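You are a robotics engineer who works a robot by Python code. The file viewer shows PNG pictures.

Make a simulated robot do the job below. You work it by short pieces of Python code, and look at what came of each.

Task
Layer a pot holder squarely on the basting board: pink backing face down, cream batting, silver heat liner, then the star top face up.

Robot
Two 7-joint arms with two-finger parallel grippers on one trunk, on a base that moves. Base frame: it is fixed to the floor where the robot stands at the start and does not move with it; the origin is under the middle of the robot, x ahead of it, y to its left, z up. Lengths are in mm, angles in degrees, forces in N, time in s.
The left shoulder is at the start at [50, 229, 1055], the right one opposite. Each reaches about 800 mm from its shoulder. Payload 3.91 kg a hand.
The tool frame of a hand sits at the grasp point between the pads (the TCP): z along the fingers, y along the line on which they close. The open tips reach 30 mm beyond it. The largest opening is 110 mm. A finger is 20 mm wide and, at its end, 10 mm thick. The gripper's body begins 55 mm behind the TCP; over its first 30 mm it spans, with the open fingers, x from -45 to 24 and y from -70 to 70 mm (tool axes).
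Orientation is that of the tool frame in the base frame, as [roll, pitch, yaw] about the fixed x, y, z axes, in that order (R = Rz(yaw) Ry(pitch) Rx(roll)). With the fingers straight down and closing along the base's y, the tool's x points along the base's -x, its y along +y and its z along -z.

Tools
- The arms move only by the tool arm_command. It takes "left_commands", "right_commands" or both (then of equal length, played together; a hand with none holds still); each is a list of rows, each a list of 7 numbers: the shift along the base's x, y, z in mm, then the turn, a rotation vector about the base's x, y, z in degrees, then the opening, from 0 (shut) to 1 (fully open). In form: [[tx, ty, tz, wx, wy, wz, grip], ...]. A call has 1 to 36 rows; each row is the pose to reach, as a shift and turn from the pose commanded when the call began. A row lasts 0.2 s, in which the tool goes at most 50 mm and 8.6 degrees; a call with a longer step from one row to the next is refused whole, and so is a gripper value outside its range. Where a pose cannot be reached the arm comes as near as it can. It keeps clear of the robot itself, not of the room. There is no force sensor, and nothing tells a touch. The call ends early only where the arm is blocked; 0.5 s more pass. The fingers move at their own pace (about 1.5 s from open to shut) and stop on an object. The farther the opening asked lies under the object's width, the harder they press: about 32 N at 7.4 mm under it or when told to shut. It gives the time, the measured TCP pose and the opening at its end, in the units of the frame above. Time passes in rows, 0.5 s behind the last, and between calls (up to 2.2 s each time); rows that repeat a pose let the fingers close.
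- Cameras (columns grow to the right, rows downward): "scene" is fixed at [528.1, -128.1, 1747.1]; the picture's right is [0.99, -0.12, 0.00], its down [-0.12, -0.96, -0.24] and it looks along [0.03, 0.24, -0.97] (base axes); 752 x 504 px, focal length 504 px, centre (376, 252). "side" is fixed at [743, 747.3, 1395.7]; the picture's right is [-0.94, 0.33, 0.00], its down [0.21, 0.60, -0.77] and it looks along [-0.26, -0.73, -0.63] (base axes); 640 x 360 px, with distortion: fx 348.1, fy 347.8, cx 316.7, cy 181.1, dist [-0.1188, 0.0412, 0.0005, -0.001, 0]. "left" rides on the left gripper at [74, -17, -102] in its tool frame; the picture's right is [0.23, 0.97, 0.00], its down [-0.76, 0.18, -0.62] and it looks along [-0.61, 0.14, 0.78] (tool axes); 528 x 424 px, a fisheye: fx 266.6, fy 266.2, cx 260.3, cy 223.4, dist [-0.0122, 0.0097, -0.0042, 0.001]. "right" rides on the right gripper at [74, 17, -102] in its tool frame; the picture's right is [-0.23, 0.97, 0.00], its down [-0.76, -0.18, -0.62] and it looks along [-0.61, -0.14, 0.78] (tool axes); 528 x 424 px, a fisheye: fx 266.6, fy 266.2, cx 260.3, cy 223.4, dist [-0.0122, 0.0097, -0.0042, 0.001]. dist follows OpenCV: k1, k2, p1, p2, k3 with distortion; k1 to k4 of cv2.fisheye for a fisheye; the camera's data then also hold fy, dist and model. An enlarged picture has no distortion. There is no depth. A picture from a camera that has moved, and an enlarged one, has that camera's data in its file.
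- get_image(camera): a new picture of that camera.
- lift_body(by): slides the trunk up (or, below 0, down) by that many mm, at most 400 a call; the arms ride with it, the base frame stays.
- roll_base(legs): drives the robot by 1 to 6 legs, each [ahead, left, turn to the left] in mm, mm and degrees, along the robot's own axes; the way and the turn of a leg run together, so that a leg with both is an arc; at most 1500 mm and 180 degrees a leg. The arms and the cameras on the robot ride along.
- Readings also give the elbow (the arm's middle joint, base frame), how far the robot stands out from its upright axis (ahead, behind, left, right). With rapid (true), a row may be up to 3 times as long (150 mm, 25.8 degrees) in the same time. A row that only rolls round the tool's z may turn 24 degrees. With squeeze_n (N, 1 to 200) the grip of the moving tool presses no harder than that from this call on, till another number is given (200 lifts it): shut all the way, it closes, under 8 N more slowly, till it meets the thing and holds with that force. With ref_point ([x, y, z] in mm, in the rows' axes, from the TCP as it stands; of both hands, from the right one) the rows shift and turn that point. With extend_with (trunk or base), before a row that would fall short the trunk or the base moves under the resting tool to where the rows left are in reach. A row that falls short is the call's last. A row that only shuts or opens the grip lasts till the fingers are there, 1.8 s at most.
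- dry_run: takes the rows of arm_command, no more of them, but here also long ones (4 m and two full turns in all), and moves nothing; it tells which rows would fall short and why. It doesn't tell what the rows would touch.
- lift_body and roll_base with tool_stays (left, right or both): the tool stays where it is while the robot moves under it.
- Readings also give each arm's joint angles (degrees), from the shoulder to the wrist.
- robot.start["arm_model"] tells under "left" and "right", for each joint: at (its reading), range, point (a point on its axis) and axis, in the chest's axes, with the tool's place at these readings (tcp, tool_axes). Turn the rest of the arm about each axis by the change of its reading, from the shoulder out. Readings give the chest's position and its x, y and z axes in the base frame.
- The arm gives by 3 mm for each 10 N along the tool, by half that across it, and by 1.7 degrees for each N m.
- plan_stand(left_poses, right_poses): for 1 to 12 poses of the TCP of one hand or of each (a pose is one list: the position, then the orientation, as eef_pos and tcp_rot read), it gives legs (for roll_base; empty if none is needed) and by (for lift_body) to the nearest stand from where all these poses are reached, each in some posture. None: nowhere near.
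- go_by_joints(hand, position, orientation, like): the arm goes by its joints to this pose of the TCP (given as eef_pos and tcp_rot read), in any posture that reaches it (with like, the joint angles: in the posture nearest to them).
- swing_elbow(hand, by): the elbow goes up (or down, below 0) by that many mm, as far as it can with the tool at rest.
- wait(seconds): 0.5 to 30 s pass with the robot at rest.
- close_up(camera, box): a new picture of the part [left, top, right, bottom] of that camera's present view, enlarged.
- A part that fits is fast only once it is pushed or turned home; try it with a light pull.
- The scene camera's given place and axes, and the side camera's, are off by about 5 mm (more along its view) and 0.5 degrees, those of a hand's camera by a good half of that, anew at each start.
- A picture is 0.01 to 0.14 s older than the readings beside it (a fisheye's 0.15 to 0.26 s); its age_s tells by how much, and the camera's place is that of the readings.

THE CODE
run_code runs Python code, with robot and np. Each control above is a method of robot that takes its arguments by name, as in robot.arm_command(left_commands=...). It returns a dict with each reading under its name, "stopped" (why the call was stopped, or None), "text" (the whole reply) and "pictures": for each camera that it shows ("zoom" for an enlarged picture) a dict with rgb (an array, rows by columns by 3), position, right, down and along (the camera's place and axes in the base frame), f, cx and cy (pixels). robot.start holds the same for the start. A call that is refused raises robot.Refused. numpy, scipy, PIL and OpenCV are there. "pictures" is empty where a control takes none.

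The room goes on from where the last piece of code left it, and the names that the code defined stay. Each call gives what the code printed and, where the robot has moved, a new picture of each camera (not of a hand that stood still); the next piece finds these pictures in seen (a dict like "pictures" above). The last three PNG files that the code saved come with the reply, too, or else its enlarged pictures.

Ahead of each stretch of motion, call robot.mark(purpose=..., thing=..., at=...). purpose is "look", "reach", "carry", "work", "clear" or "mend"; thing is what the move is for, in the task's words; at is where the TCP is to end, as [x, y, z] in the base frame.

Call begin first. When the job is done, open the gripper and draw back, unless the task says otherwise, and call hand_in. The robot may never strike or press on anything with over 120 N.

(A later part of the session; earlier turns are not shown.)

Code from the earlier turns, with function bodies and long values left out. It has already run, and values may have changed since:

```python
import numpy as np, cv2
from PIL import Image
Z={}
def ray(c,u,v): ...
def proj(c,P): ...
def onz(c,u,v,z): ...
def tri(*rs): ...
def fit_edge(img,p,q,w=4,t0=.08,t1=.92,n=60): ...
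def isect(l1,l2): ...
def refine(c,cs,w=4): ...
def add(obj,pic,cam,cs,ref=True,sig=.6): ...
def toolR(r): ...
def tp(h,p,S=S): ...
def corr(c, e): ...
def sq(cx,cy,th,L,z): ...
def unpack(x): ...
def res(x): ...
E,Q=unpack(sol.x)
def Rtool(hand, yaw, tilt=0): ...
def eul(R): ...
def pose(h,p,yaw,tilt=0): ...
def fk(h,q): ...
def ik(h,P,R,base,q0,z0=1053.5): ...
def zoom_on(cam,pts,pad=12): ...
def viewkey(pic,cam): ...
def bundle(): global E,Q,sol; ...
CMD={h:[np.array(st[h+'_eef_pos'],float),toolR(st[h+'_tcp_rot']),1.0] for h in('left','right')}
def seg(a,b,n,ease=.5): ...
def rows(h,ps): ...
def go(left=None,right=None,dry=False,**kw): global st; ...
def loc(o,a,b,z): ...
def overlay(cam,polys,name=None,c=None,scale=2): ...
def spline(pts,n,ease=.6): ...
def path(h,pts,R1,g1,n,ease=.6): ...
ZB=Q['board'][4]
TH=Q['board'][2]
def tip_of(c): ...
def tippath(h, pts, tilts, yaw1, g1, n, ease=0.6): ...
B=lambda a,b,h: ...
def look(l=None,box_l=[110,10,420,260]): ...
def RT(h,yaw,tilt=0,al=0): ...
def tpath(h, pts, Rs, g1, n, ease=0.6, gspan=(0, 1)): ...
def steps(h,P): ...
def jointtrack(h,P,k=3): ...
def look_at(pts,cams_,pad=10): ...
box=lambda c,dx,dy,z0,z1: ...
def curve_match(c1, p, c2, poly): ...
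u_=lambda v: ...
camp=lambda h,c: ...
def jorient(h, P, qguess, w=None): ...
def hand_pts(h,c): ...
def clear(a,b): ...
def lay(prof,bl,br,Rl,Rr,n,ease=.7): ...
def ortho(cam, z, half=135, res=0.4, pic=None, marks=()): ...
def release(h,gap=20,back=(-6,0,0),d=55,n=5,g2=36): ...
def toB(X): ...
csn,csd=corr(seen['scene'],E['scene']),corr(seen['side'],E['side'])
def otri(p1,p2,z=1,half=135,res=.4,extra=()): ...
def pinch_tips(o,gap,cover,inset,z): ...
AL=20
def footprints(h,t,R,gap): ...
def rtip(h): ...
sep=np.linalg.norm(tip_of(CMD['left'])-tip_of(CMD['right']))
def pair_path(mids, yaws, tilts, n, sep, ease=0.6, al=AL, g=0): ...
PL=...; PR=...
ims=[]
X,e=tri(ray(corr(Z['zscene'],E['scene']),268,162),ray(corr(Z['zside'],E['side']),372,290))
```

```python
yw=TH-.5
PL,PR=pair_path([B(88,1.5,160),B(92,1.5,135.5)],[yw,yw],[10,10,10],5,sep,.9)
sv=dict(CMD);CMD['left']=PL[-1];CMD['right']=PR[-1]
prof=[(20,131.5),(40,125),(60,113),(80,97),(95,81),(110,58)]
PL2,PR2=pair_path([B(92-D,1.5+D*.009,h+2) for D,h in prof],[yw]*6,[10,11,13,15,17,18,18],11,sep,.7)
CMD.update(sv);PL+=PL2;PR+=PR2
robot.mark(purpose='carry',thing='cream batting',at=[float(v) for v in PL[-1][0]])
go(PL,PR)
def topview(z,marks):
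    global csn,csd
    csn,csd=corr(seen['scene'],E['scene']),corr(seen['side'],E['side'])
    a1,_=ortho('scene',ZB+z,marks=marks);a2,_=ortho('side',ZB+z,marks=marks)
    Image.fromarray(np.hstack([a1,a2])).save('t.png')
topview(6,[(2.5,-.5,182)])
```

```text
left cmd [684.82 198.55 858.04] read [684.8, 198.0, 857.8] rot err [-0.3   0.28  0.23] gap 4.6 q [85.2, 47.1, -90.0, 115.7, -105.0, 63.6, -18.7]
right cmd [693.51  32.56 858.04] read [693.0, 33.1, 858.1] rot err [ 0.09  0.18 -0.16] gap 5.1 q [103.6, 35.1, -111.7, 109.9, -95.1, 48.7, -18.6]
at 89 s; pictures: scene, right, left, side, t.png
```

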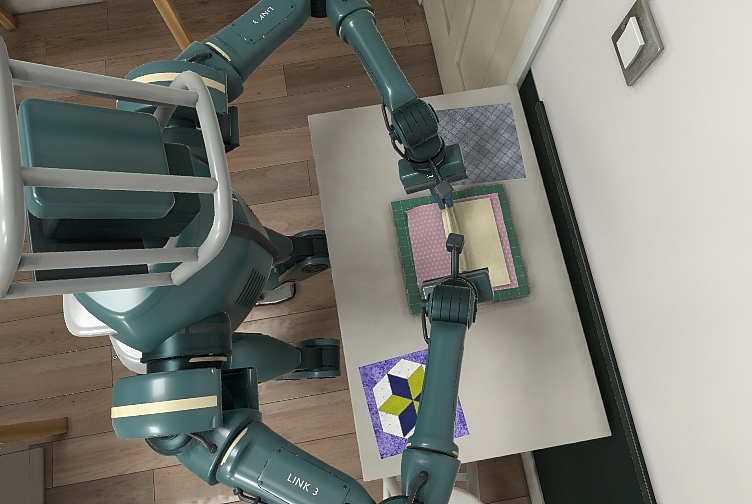

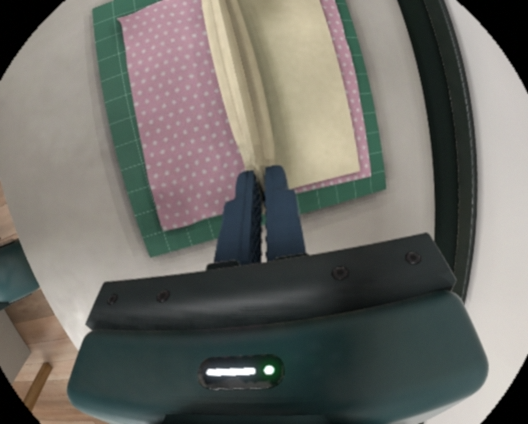

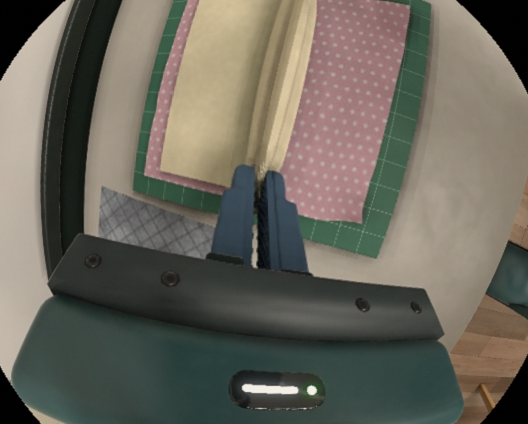

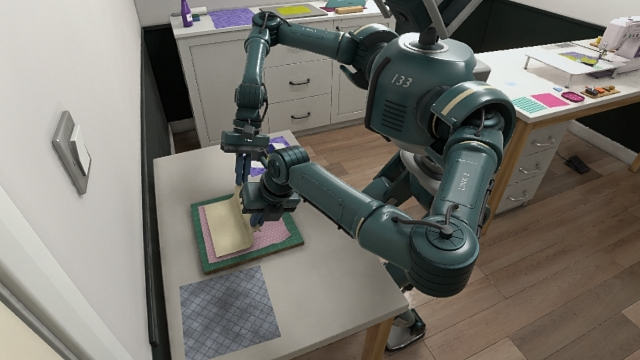

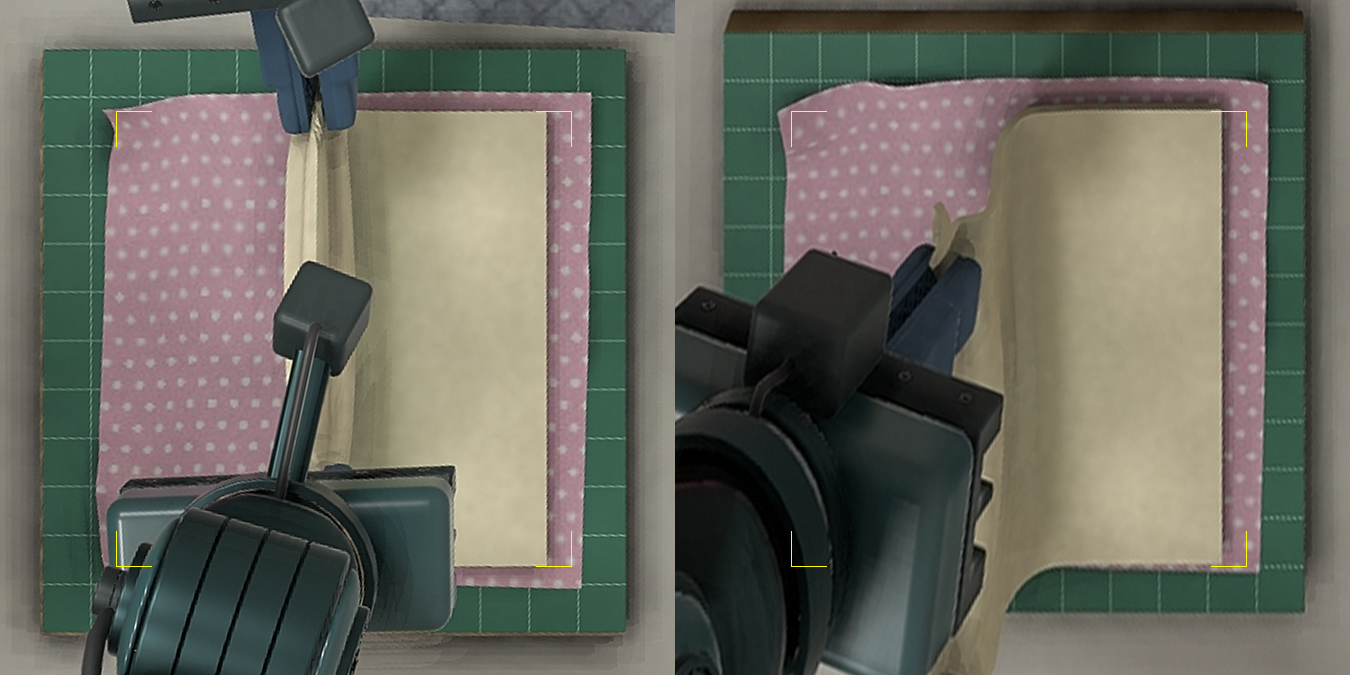

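```python
PL,PR=pair_path([B(-28,2.3,38),B(-36,2.3,23),B(-36.5,2.3,13)],[TH-.3]*3,[18,18,16,14],6,sep,.7)
robot.mark(purpose='carry',thing='cream batting',at=[float(v) for v in PL[-1][0]])
go(PL,PR)
topview(6,[(2.5,-.5,182)])
ims=[robot.close_up(camera=h,box=[140,30,380,270])['pictures']['zoom']['rgb'] for h in('left','right')]
Image.fromarray(np.hstack(ims)).save('t2.png')
```

```text
left cmd [667.97 197.29 811.58] read [670.0, 196.2, 811.1] rot err [-0.22 -0.03 -0.15] gap 4.5 q [80.1, 47.0, -92.3, 115.5, -107.7, 60.9, -17.9]
right cmd [677.24  31.34 811.58] read [676.3, 30.1, 810.3] rot err [-0.08 -0.05  0.06] gap 5.0 q [98.3, 34.5, -113.8, 109.6, -97.7, 46.6, -17.8]
at 91 s; pictures: scene, right, left, side, t.png, t2.png
```

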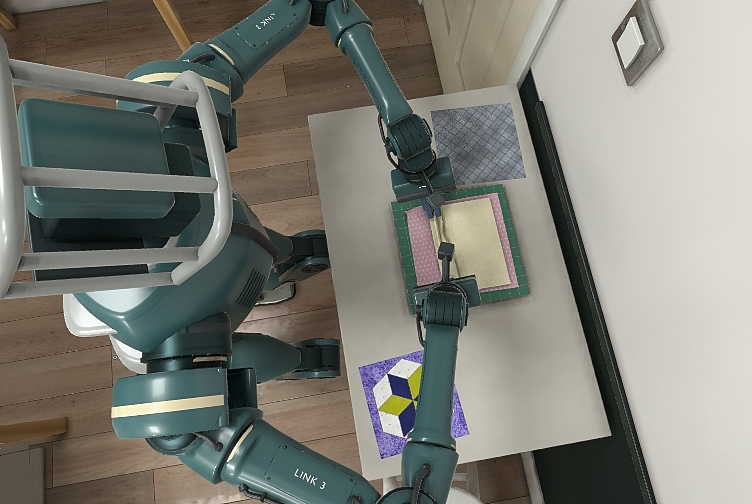

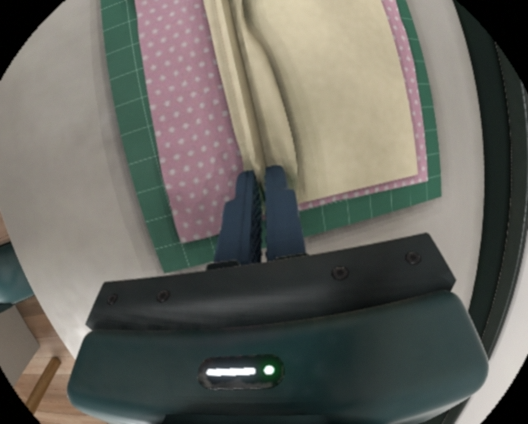

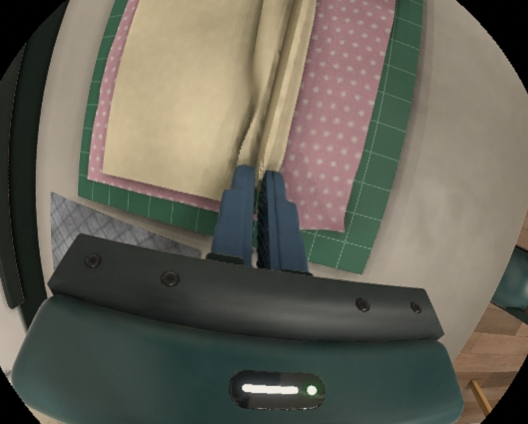

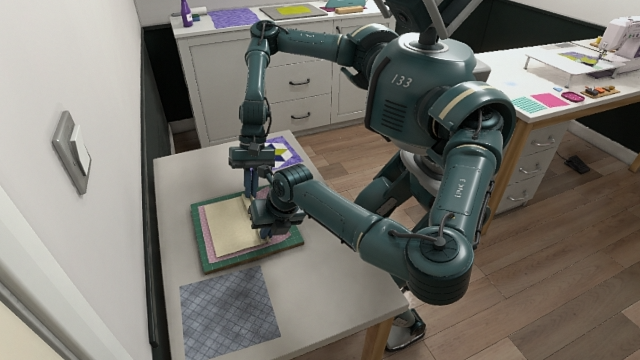

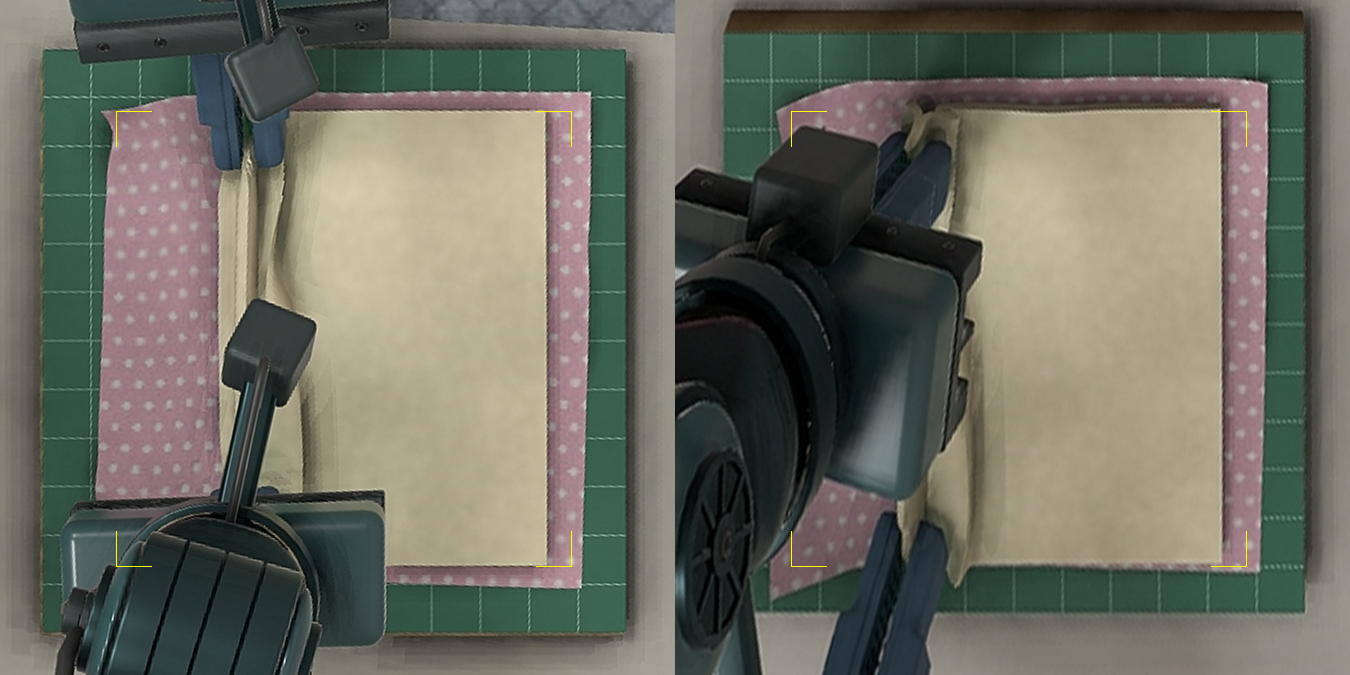

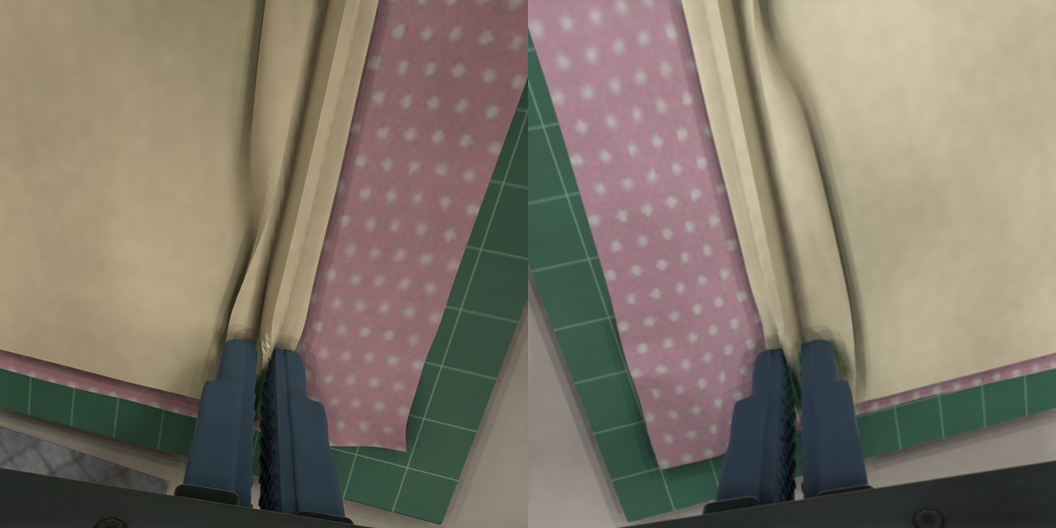

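```python
yw=TH-.3
PL,PR=pair_path([B(-28,2.3,37),B(-12,2.3,62),B(25,2.2,101),B(65,2,130),B(94,2,146)],[yw]*5,[14,14,14,12,10,10],10,sep,.7)
robot.mark(purpose='mend',thing='cream batting',at=[float(v) for v in PL[-1][0]])
go(PL,PR)
```

```text
left cmd [800.17 205.05 944.99] read [798.3, 204.5, 944.8] rot err [-0.32  0.03 -0.09] gap 4.5 q [92.4, 32.6, -82.0, 78.8, -83.8, 77.8, -42.4]
right cmd [809.43  39.1  944.99] read [810.3, 40.5, 946.2] rot err [ 0.02 -0.07 -0.04] gap 5.0 q [103.1, 21.2, -100.3, 69.4, -68.4, 68.5, -49.5]
at 93 s; pictures: scene, right, left, side
```

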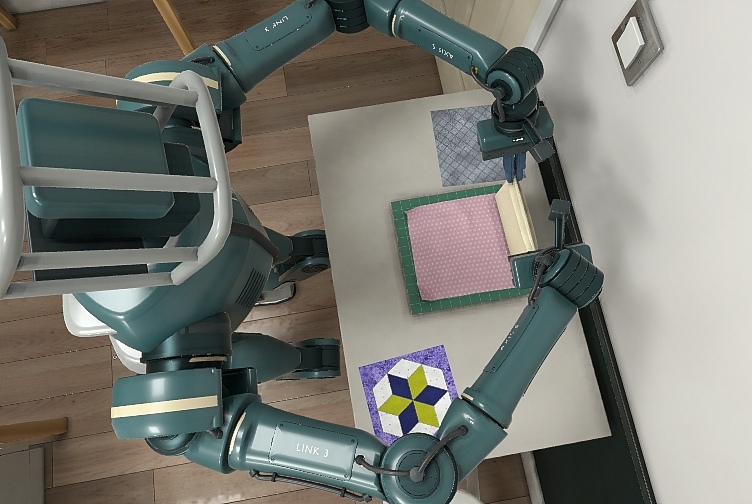

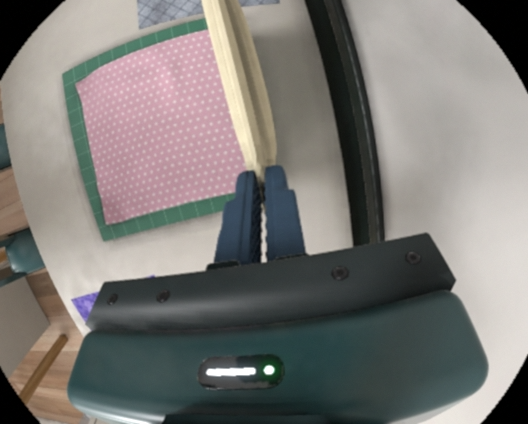

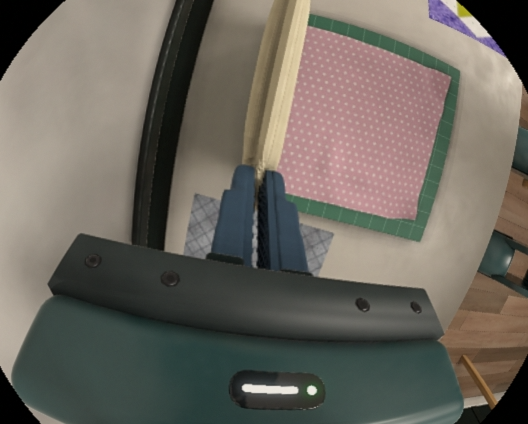

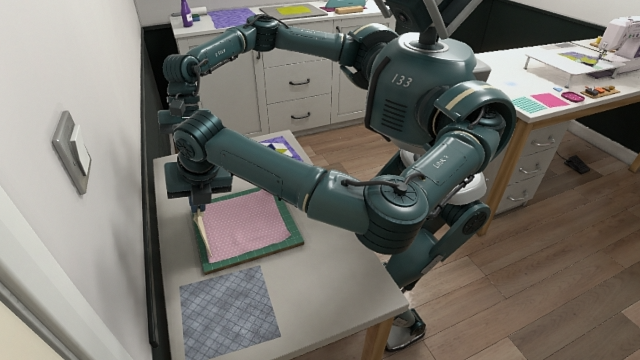

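```python
topview(10,[(2.5,-.5,182)])
Z['zside']=robot.close_up(camera='side',box=[175,185,275,275])['pictures']['zoom']
Image.fromarray(Z['zside']['rgb']).save('t2.png')
```

```text
at 95 s; pictures: t.png, t2.png
```

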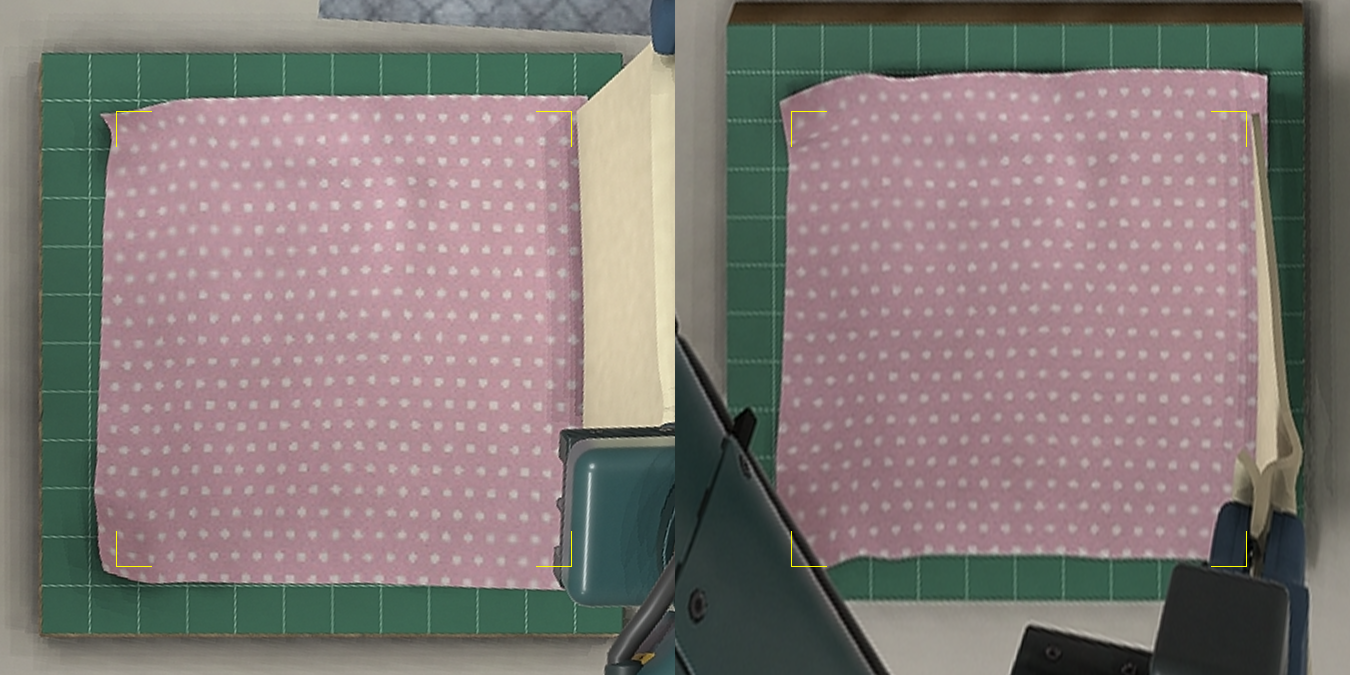

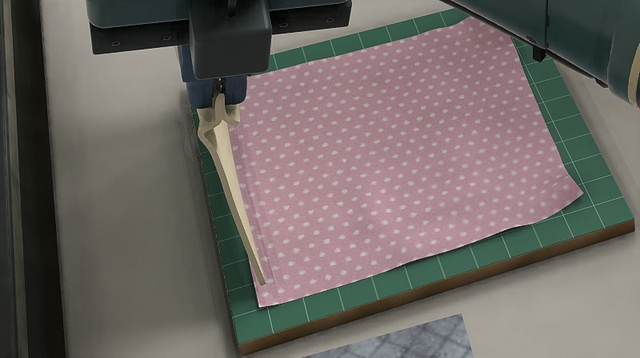

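```python
prof=[(90.5,138),(84,133.5),(72,126.5),(55,115),(36,99),(20,83),(-1,60)]
PL,PR=pair_path([B(a,2.2,h) for a,h in prof],[yw]*7,[10,10,10,11,12,13,14,14],11,sep,.8)
robot.mark(purpose='carry',thing='cream batting',at=[float(v) for v in PL[-1][0]])
go(PL,PR)
topview(6,[(2.5,-.5,182)])
```

```text
left cmd [703.41 199.35 858.58] read [702.2, 197.8, 856.6] rot err [-0.11  0.25 -0.15] gap 4.5 q [86.9, 44.6, -90.5, 108.8, -97.6, 64.5, -23.9]
right cmd [712.68  33.4  858.58] read [713.8, 33.6, 857.7] rot err [-0.03  0.34 -0.11] gap 5.1 q [102.3, 32.9, -109.7, 102.1, -85.7, 51.4, -27.6]
at 97 s; pictures: scene, right, left, side, t.png
```

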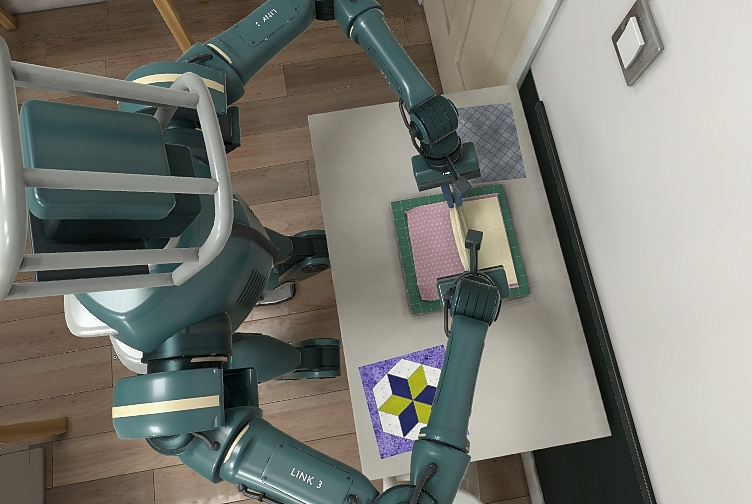

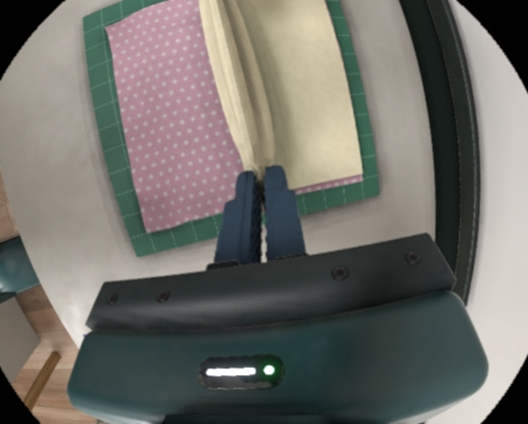

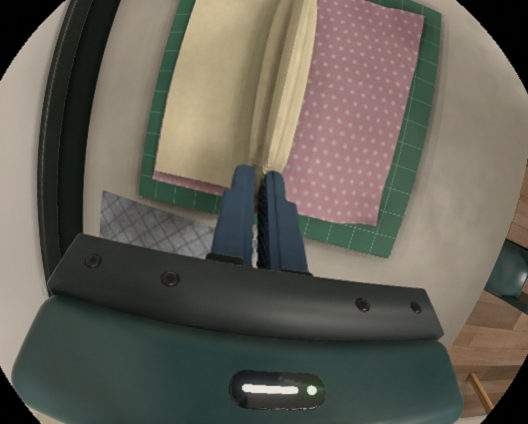

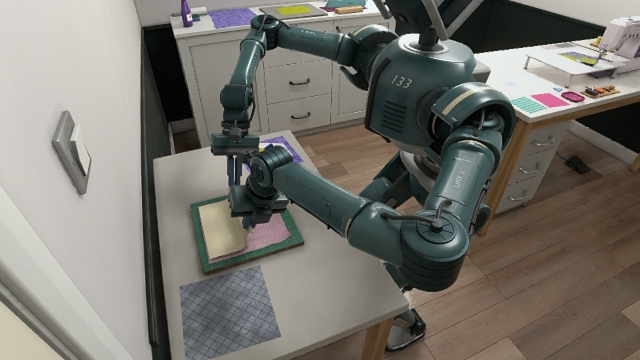

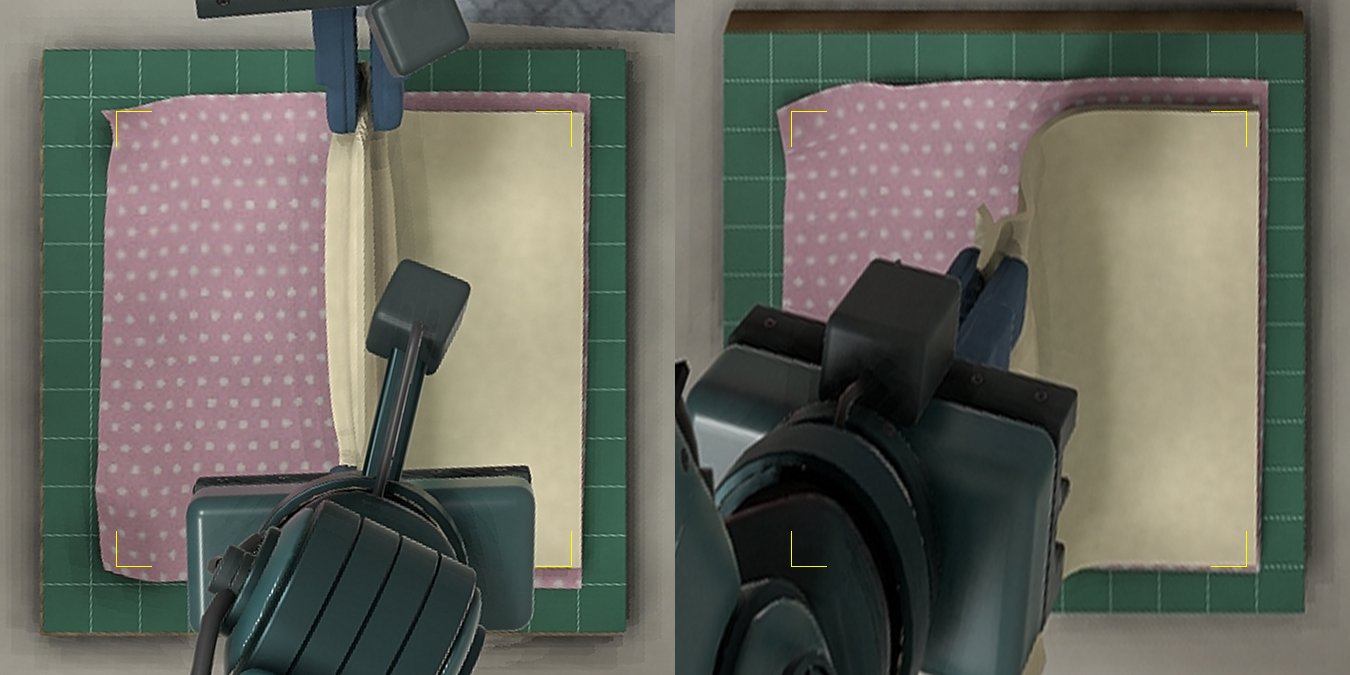

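```python
PL,PR=pair_path([B(-20,2.4,40),B(-33.5,2.4,25),B(-38.5,2.4,16),B(-39,2.4,8.6)],[yw]*4,[14,10,5,1,0],7,sep,.8)
PL=[[p+[.8,.6,.5],R,g] for p,R,g in PL];PR=[[p+[-.5,0,0],R,g] for p,R,g in PR]
robot.mark(purpose='carry',thing='cream batting',at=[float(v) for v in PL[-1][0]])
go(PL,PR)
topview(6,[(2.5,-.5,182)])
def handviews(box=[140,30,380,270]):
    ims=[]
    for h in('left','right'):
        Z['z'+h]=robot.close_up(camera=h,box=box)['pictures']['zoom'];ims.append(Z['z'+h]['rgb'])
    Image.fromarray(np.hstack(ims)).save('t2.png')
handviews();print(toB(rtip('left')),toB(rtip('right')))
```

```text
left cmd [673.08 198.21 808.52] read [673.1, 197.1, 808.1] rot err [ 0.01 -0.19 -0.03] gap 4.5 q [81.4, 43.4, -91.7, 104.9, -89.1, 66.1, -27.2]
right cmd [681.04  31.66 808.02] read [680.5, 33.3, 808.8] rot err [ 0.2  -0.08  0.07] gap 4.7 q [96.0, 31.3, -110.4, 98.2, -75.9, 54.7, -32.8]
[-37.74  74.68   8.68] [-40.29 -68.65   9.42]
at 99 s; pictures: scene, right, left, side, t.png, t2.png
```

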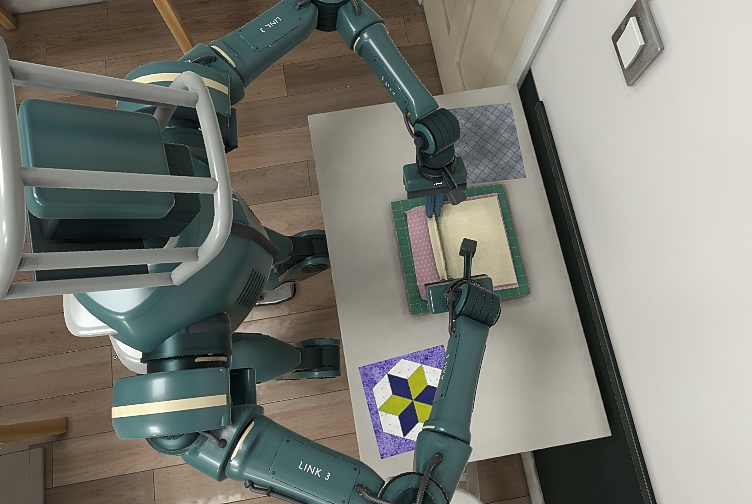

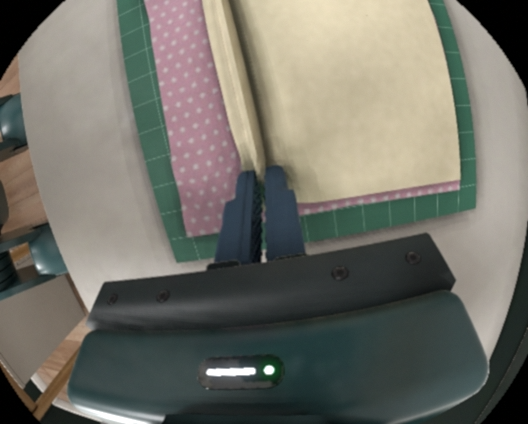

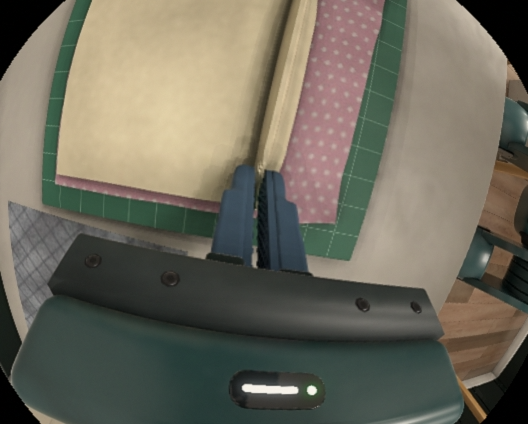

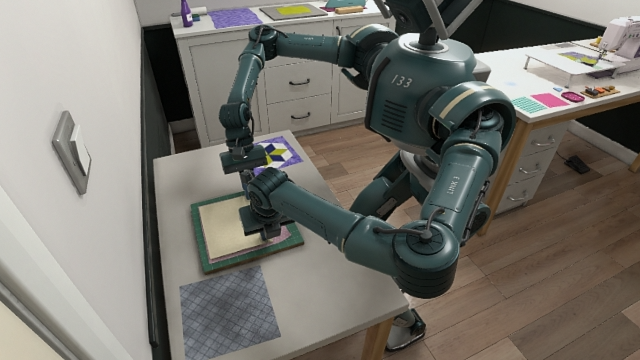

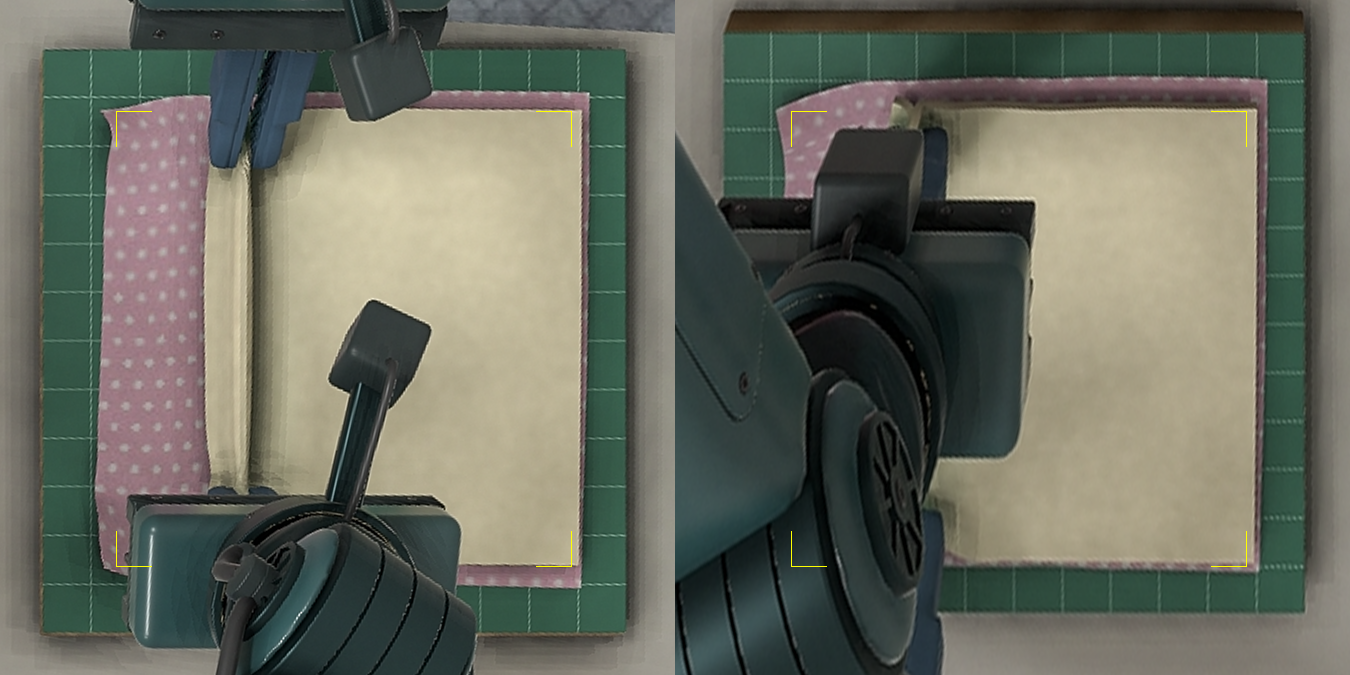

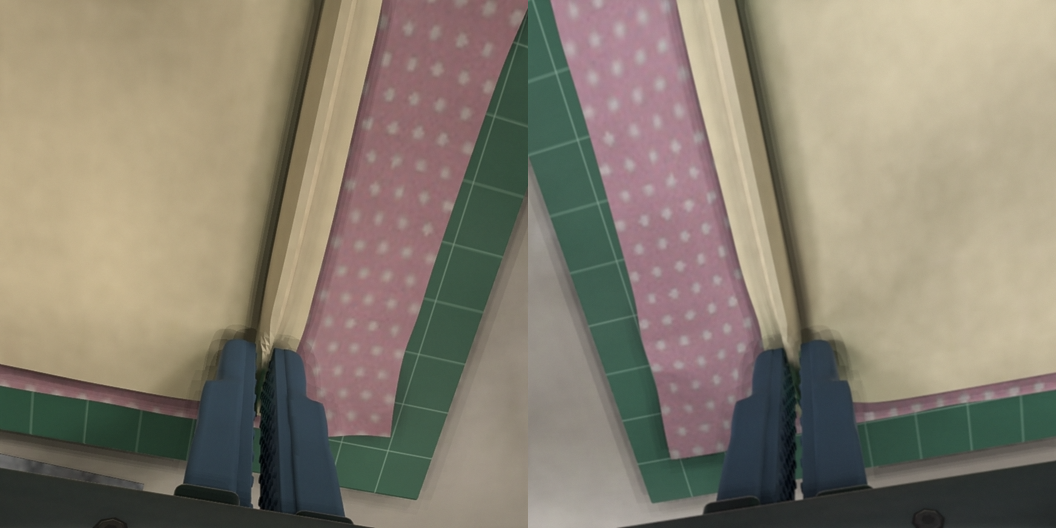

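```python
ua=B(1,0,0)-B(0,0,0);ub=B(0,1,0)-B(0,0,0);uz=np.array([0,0,1.])
def rel(h,L):
    p,R,g=CMD[h];return [[p+a*ua+b*ub+z*uz,R,(g if gp is None else gp/110)] for a,b,z,gp in L]
L=[(0,0,3,None),(-3,0,3,None),(-4,0,1.5,None),(-4,0,-.5,None)]+[(-4-(gp-4.6)/2,0,-.5,gp) for gp in(8,12,16,20,24)]
PL,PR=rel('left',L),rel('right',L)
robot.mark(purpose='work',thing='cream batting',at=[float(v) for v in PL[-1][0]])
go(PL,PR)
topview(6,[(2.5,-.5,182)]);handviews();print(toB(rtip('left')),toB(rtip('right')))
```

```text
left cmd [659.4  197.38 808.02] read [659.0, 197.7, 809.3] rot err [ 0.01 -0.09 -0.06] gap 23.7 q [81.2, 44.6, -91.8, 108.1, -90.2, 66.0, -25.0]
right cmd [667.37  30.83 807.52] read [667.6, 30.9, 807.9] rot err [ 0.11 -0.18 -0.06] gap 24.0 q [96.6, 32.7, -111.1, 101.9, -77.8, 53.8, -30.0]
[-51.83  76.14   9.88] [-53.24 -70.31   8.5 ]
at 101 s; pictures: scene, right, left, side, t.png, t2.png
```

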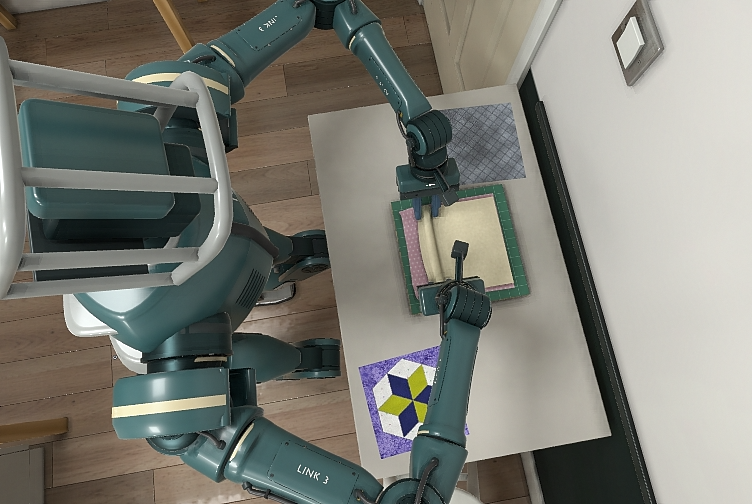

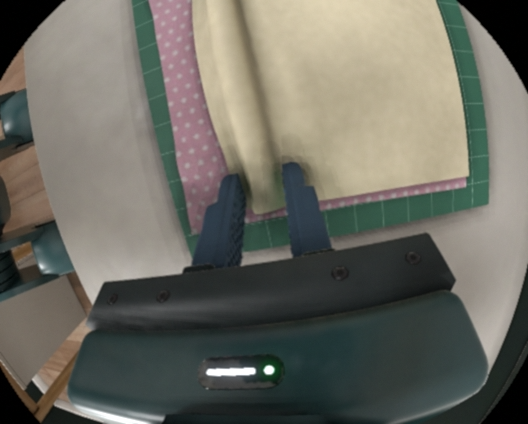

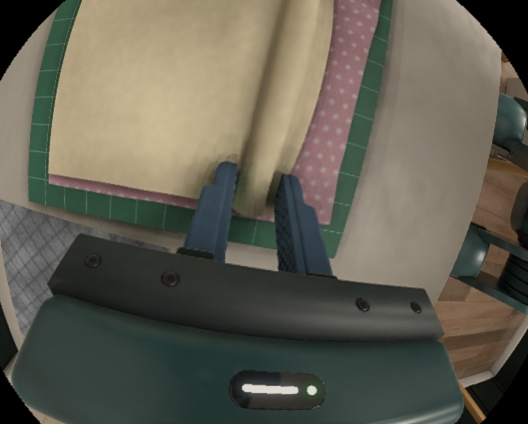

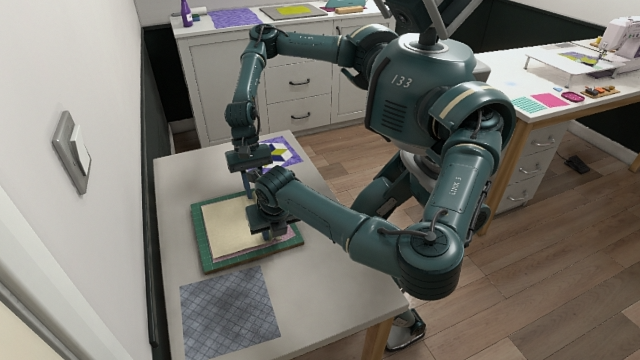

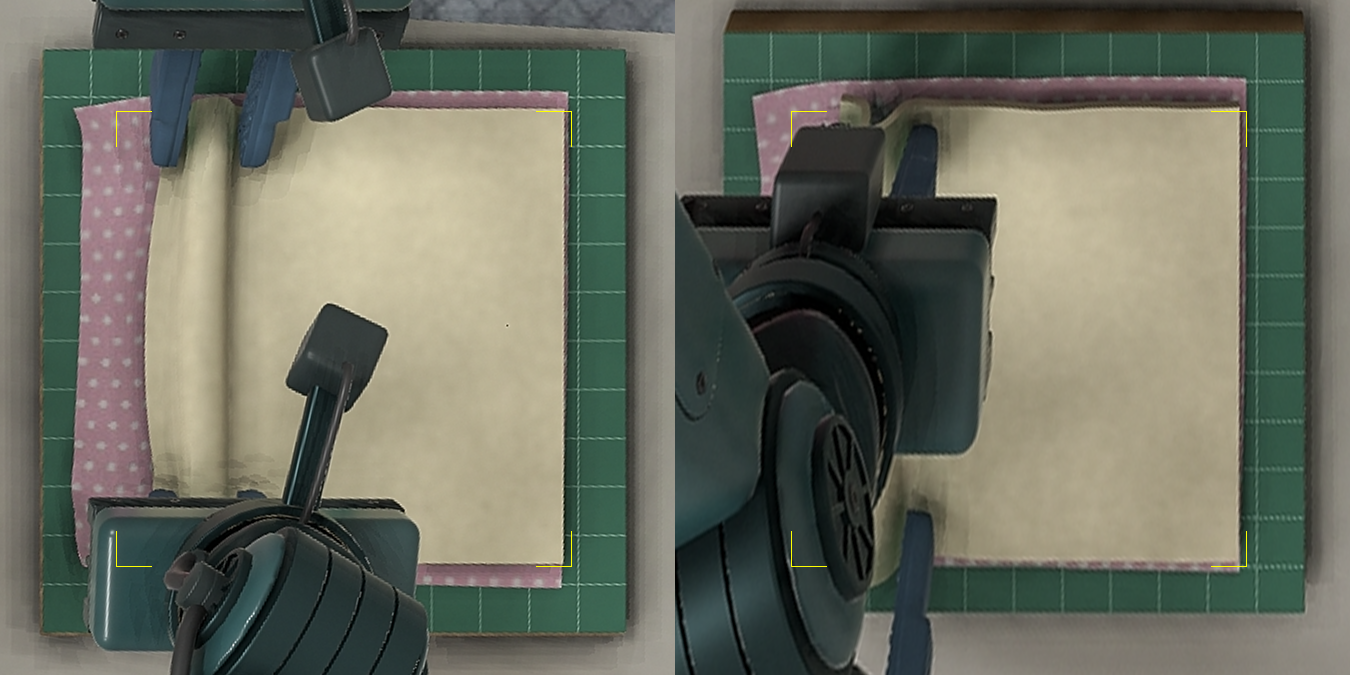

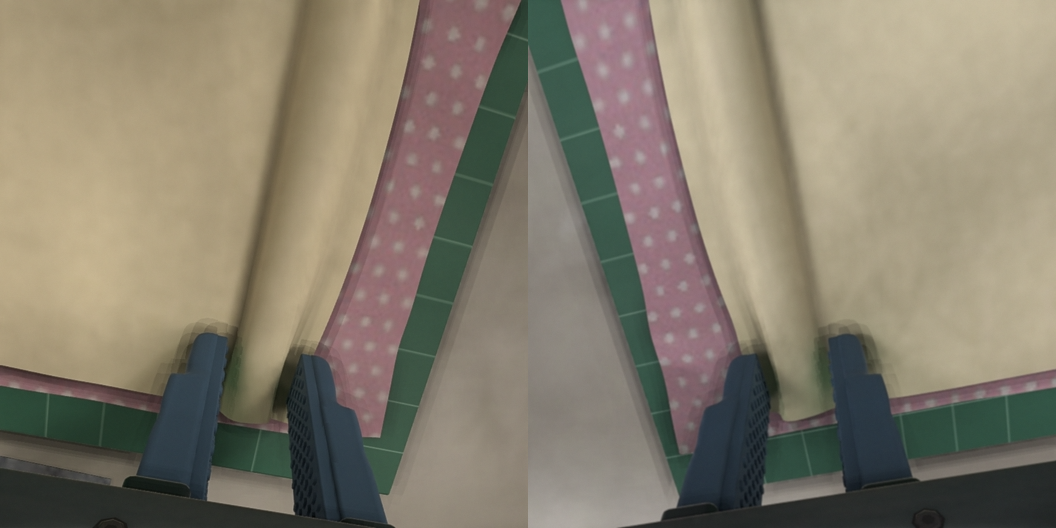

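```python
def spread(h,gaps,tilt,dz,g0):
    t0=tip_of(CMD[h]);out=[]
    for i,gp in enumerate(gaps):
        R=RT(h,yw,tilt,AL);t=t0-ua*.46*(gp-g0)+uz*dz
        out.append([t-30*R[:,2],R,gp/110])
    return out
gaps=[24,28,32,36,40,44,47.5]
PL,PR=spread('left',gaps,-1.5,-.4,24),spread('right',gaps,-1.5,-.5,24)
robot.mark(purpose='work',thing='cream batting',at=[float(v) for v in PL[-1][0]])
go(PL,PR)
topview(6,[(-1,-.5,182)]);handviews();print(toB(rtip('left')),toB(rtip('right')))
```

```text
left cmd [649.35 196.76 807.61] read [648.7, 196.5, 807.4] rot err [-0.09 -0.19  0.13] gap 47.1 q [80.9, 45.0, -91.7, 109.2, -89.4, 66.4, -24.2]
right cmd [657.32  30.21 807.01] read [657.7, 30.4, 806.8] rot err [-0.08 -0.28 -0.05] gap 47.8 q [96.5, 32.9, -111.0, 103.0, -77.2, 54.5, -29.3]
[-62.85  75.52   8.01] [-63.85 -70.29   7.37]
at 103 s; pictures: scene, right, left, side, t.png, t2.png
```

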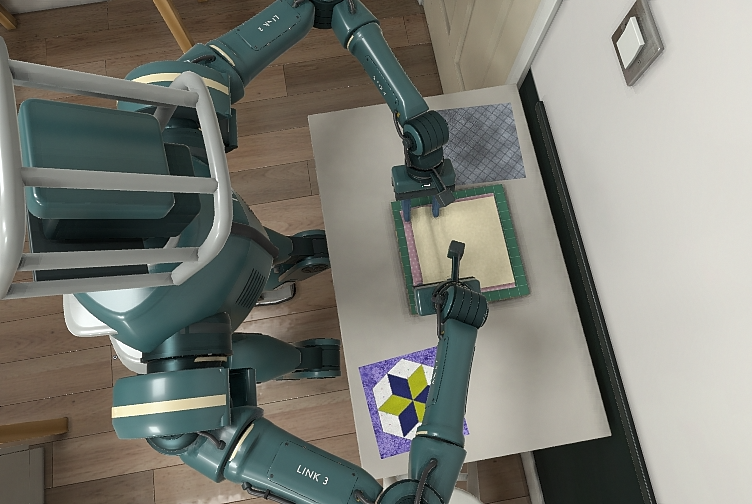

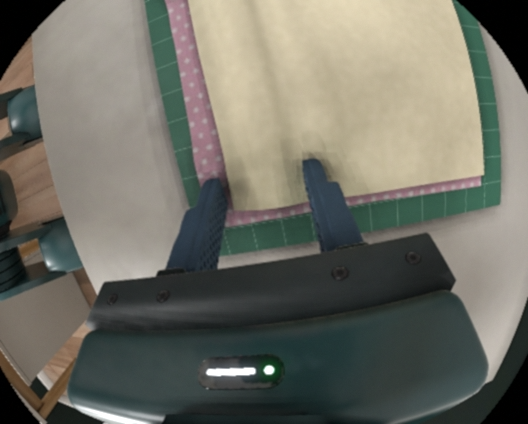

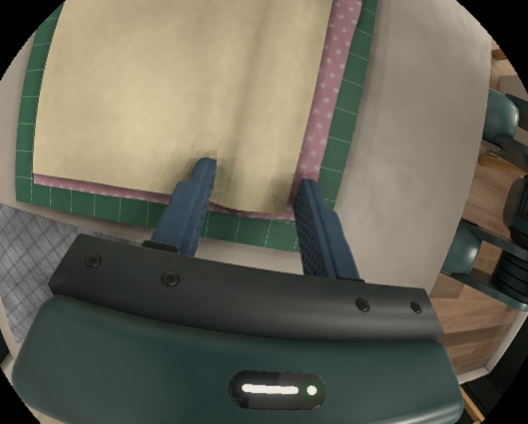

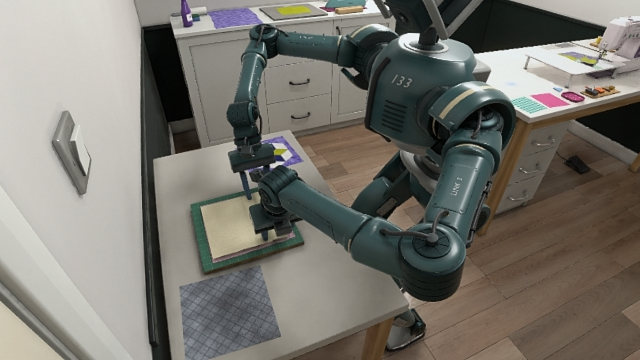

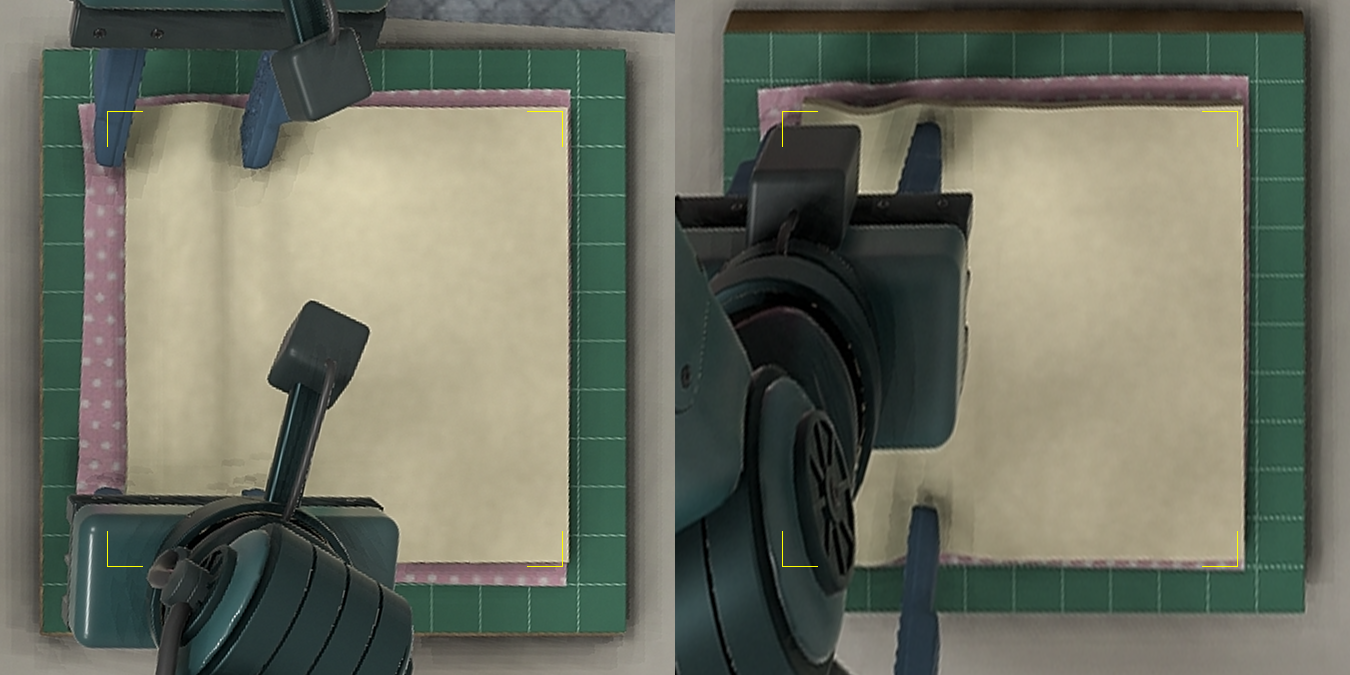

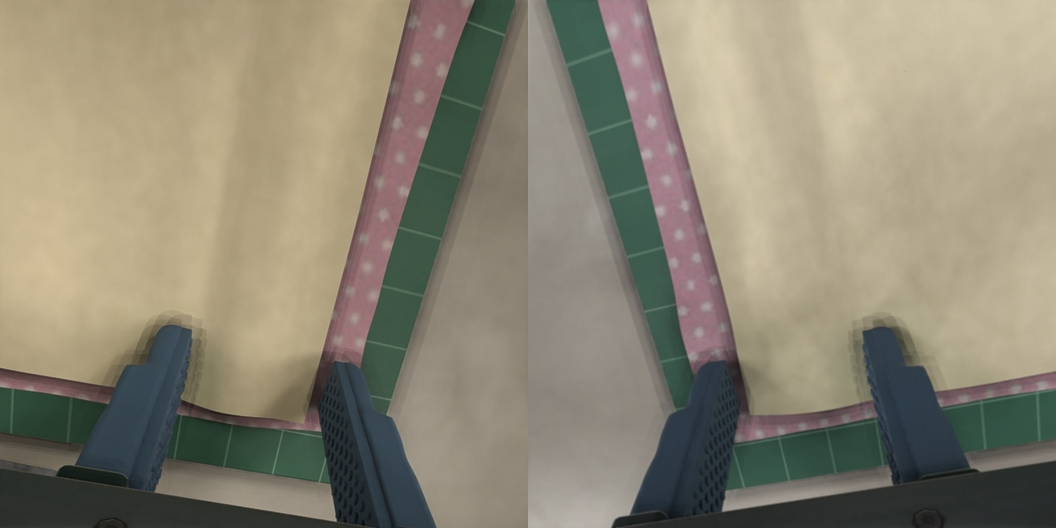

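```python
gaps=[47.5,43,37,31,25,19,13,7]
def gather(h,gaps,dz,g0):
    t0=tip_of(CMD[h]);out=[];R=RT(h,yw,0,AL)
    for gp in gaps:
        t=t0-ua*.5*(gp-g0)+uz*dz;out.append([t-30*R[:,2],R,gp/110])
    out.append([out[-1][0]+ua*1.2,R,0]);return out
PL,PR=gather('left',gaps,-.7,47.5),gather('right',gaps,-.3,47.5)
robot.mark(purpose='mend',thing='cream batting',at=[float(v) for v in PL[-1][0]])
go(PL,PR)
topview(6,[(-4.3,-.5,182)]);handviews();print(toB(rtip('left')),toB(rtip('right')))
```

```text
left cmd [670.02 198.03 806.92] read [668.0, 197.0, 807.1] rot err [-0.01  0.09 -0.13] gap 7.1 q [80.8, 43.5, -91.3, 105.3, -89.5, 66.4, -26.7]
right cmd [677.99  31.48 806.72] read [678.9, 30.2, 806.5] rot err [ 0.21 -0.18 -0.16] gap 6.8 q [95.7, 32.0, -110.2, 99.2, -76.9, 54.6, -32.0]
[-43.    74.89   7.68] [-41.99 -71.65   7.12]
at 105 s; pictures: scene, right, left, side, t.png, t2.png
```

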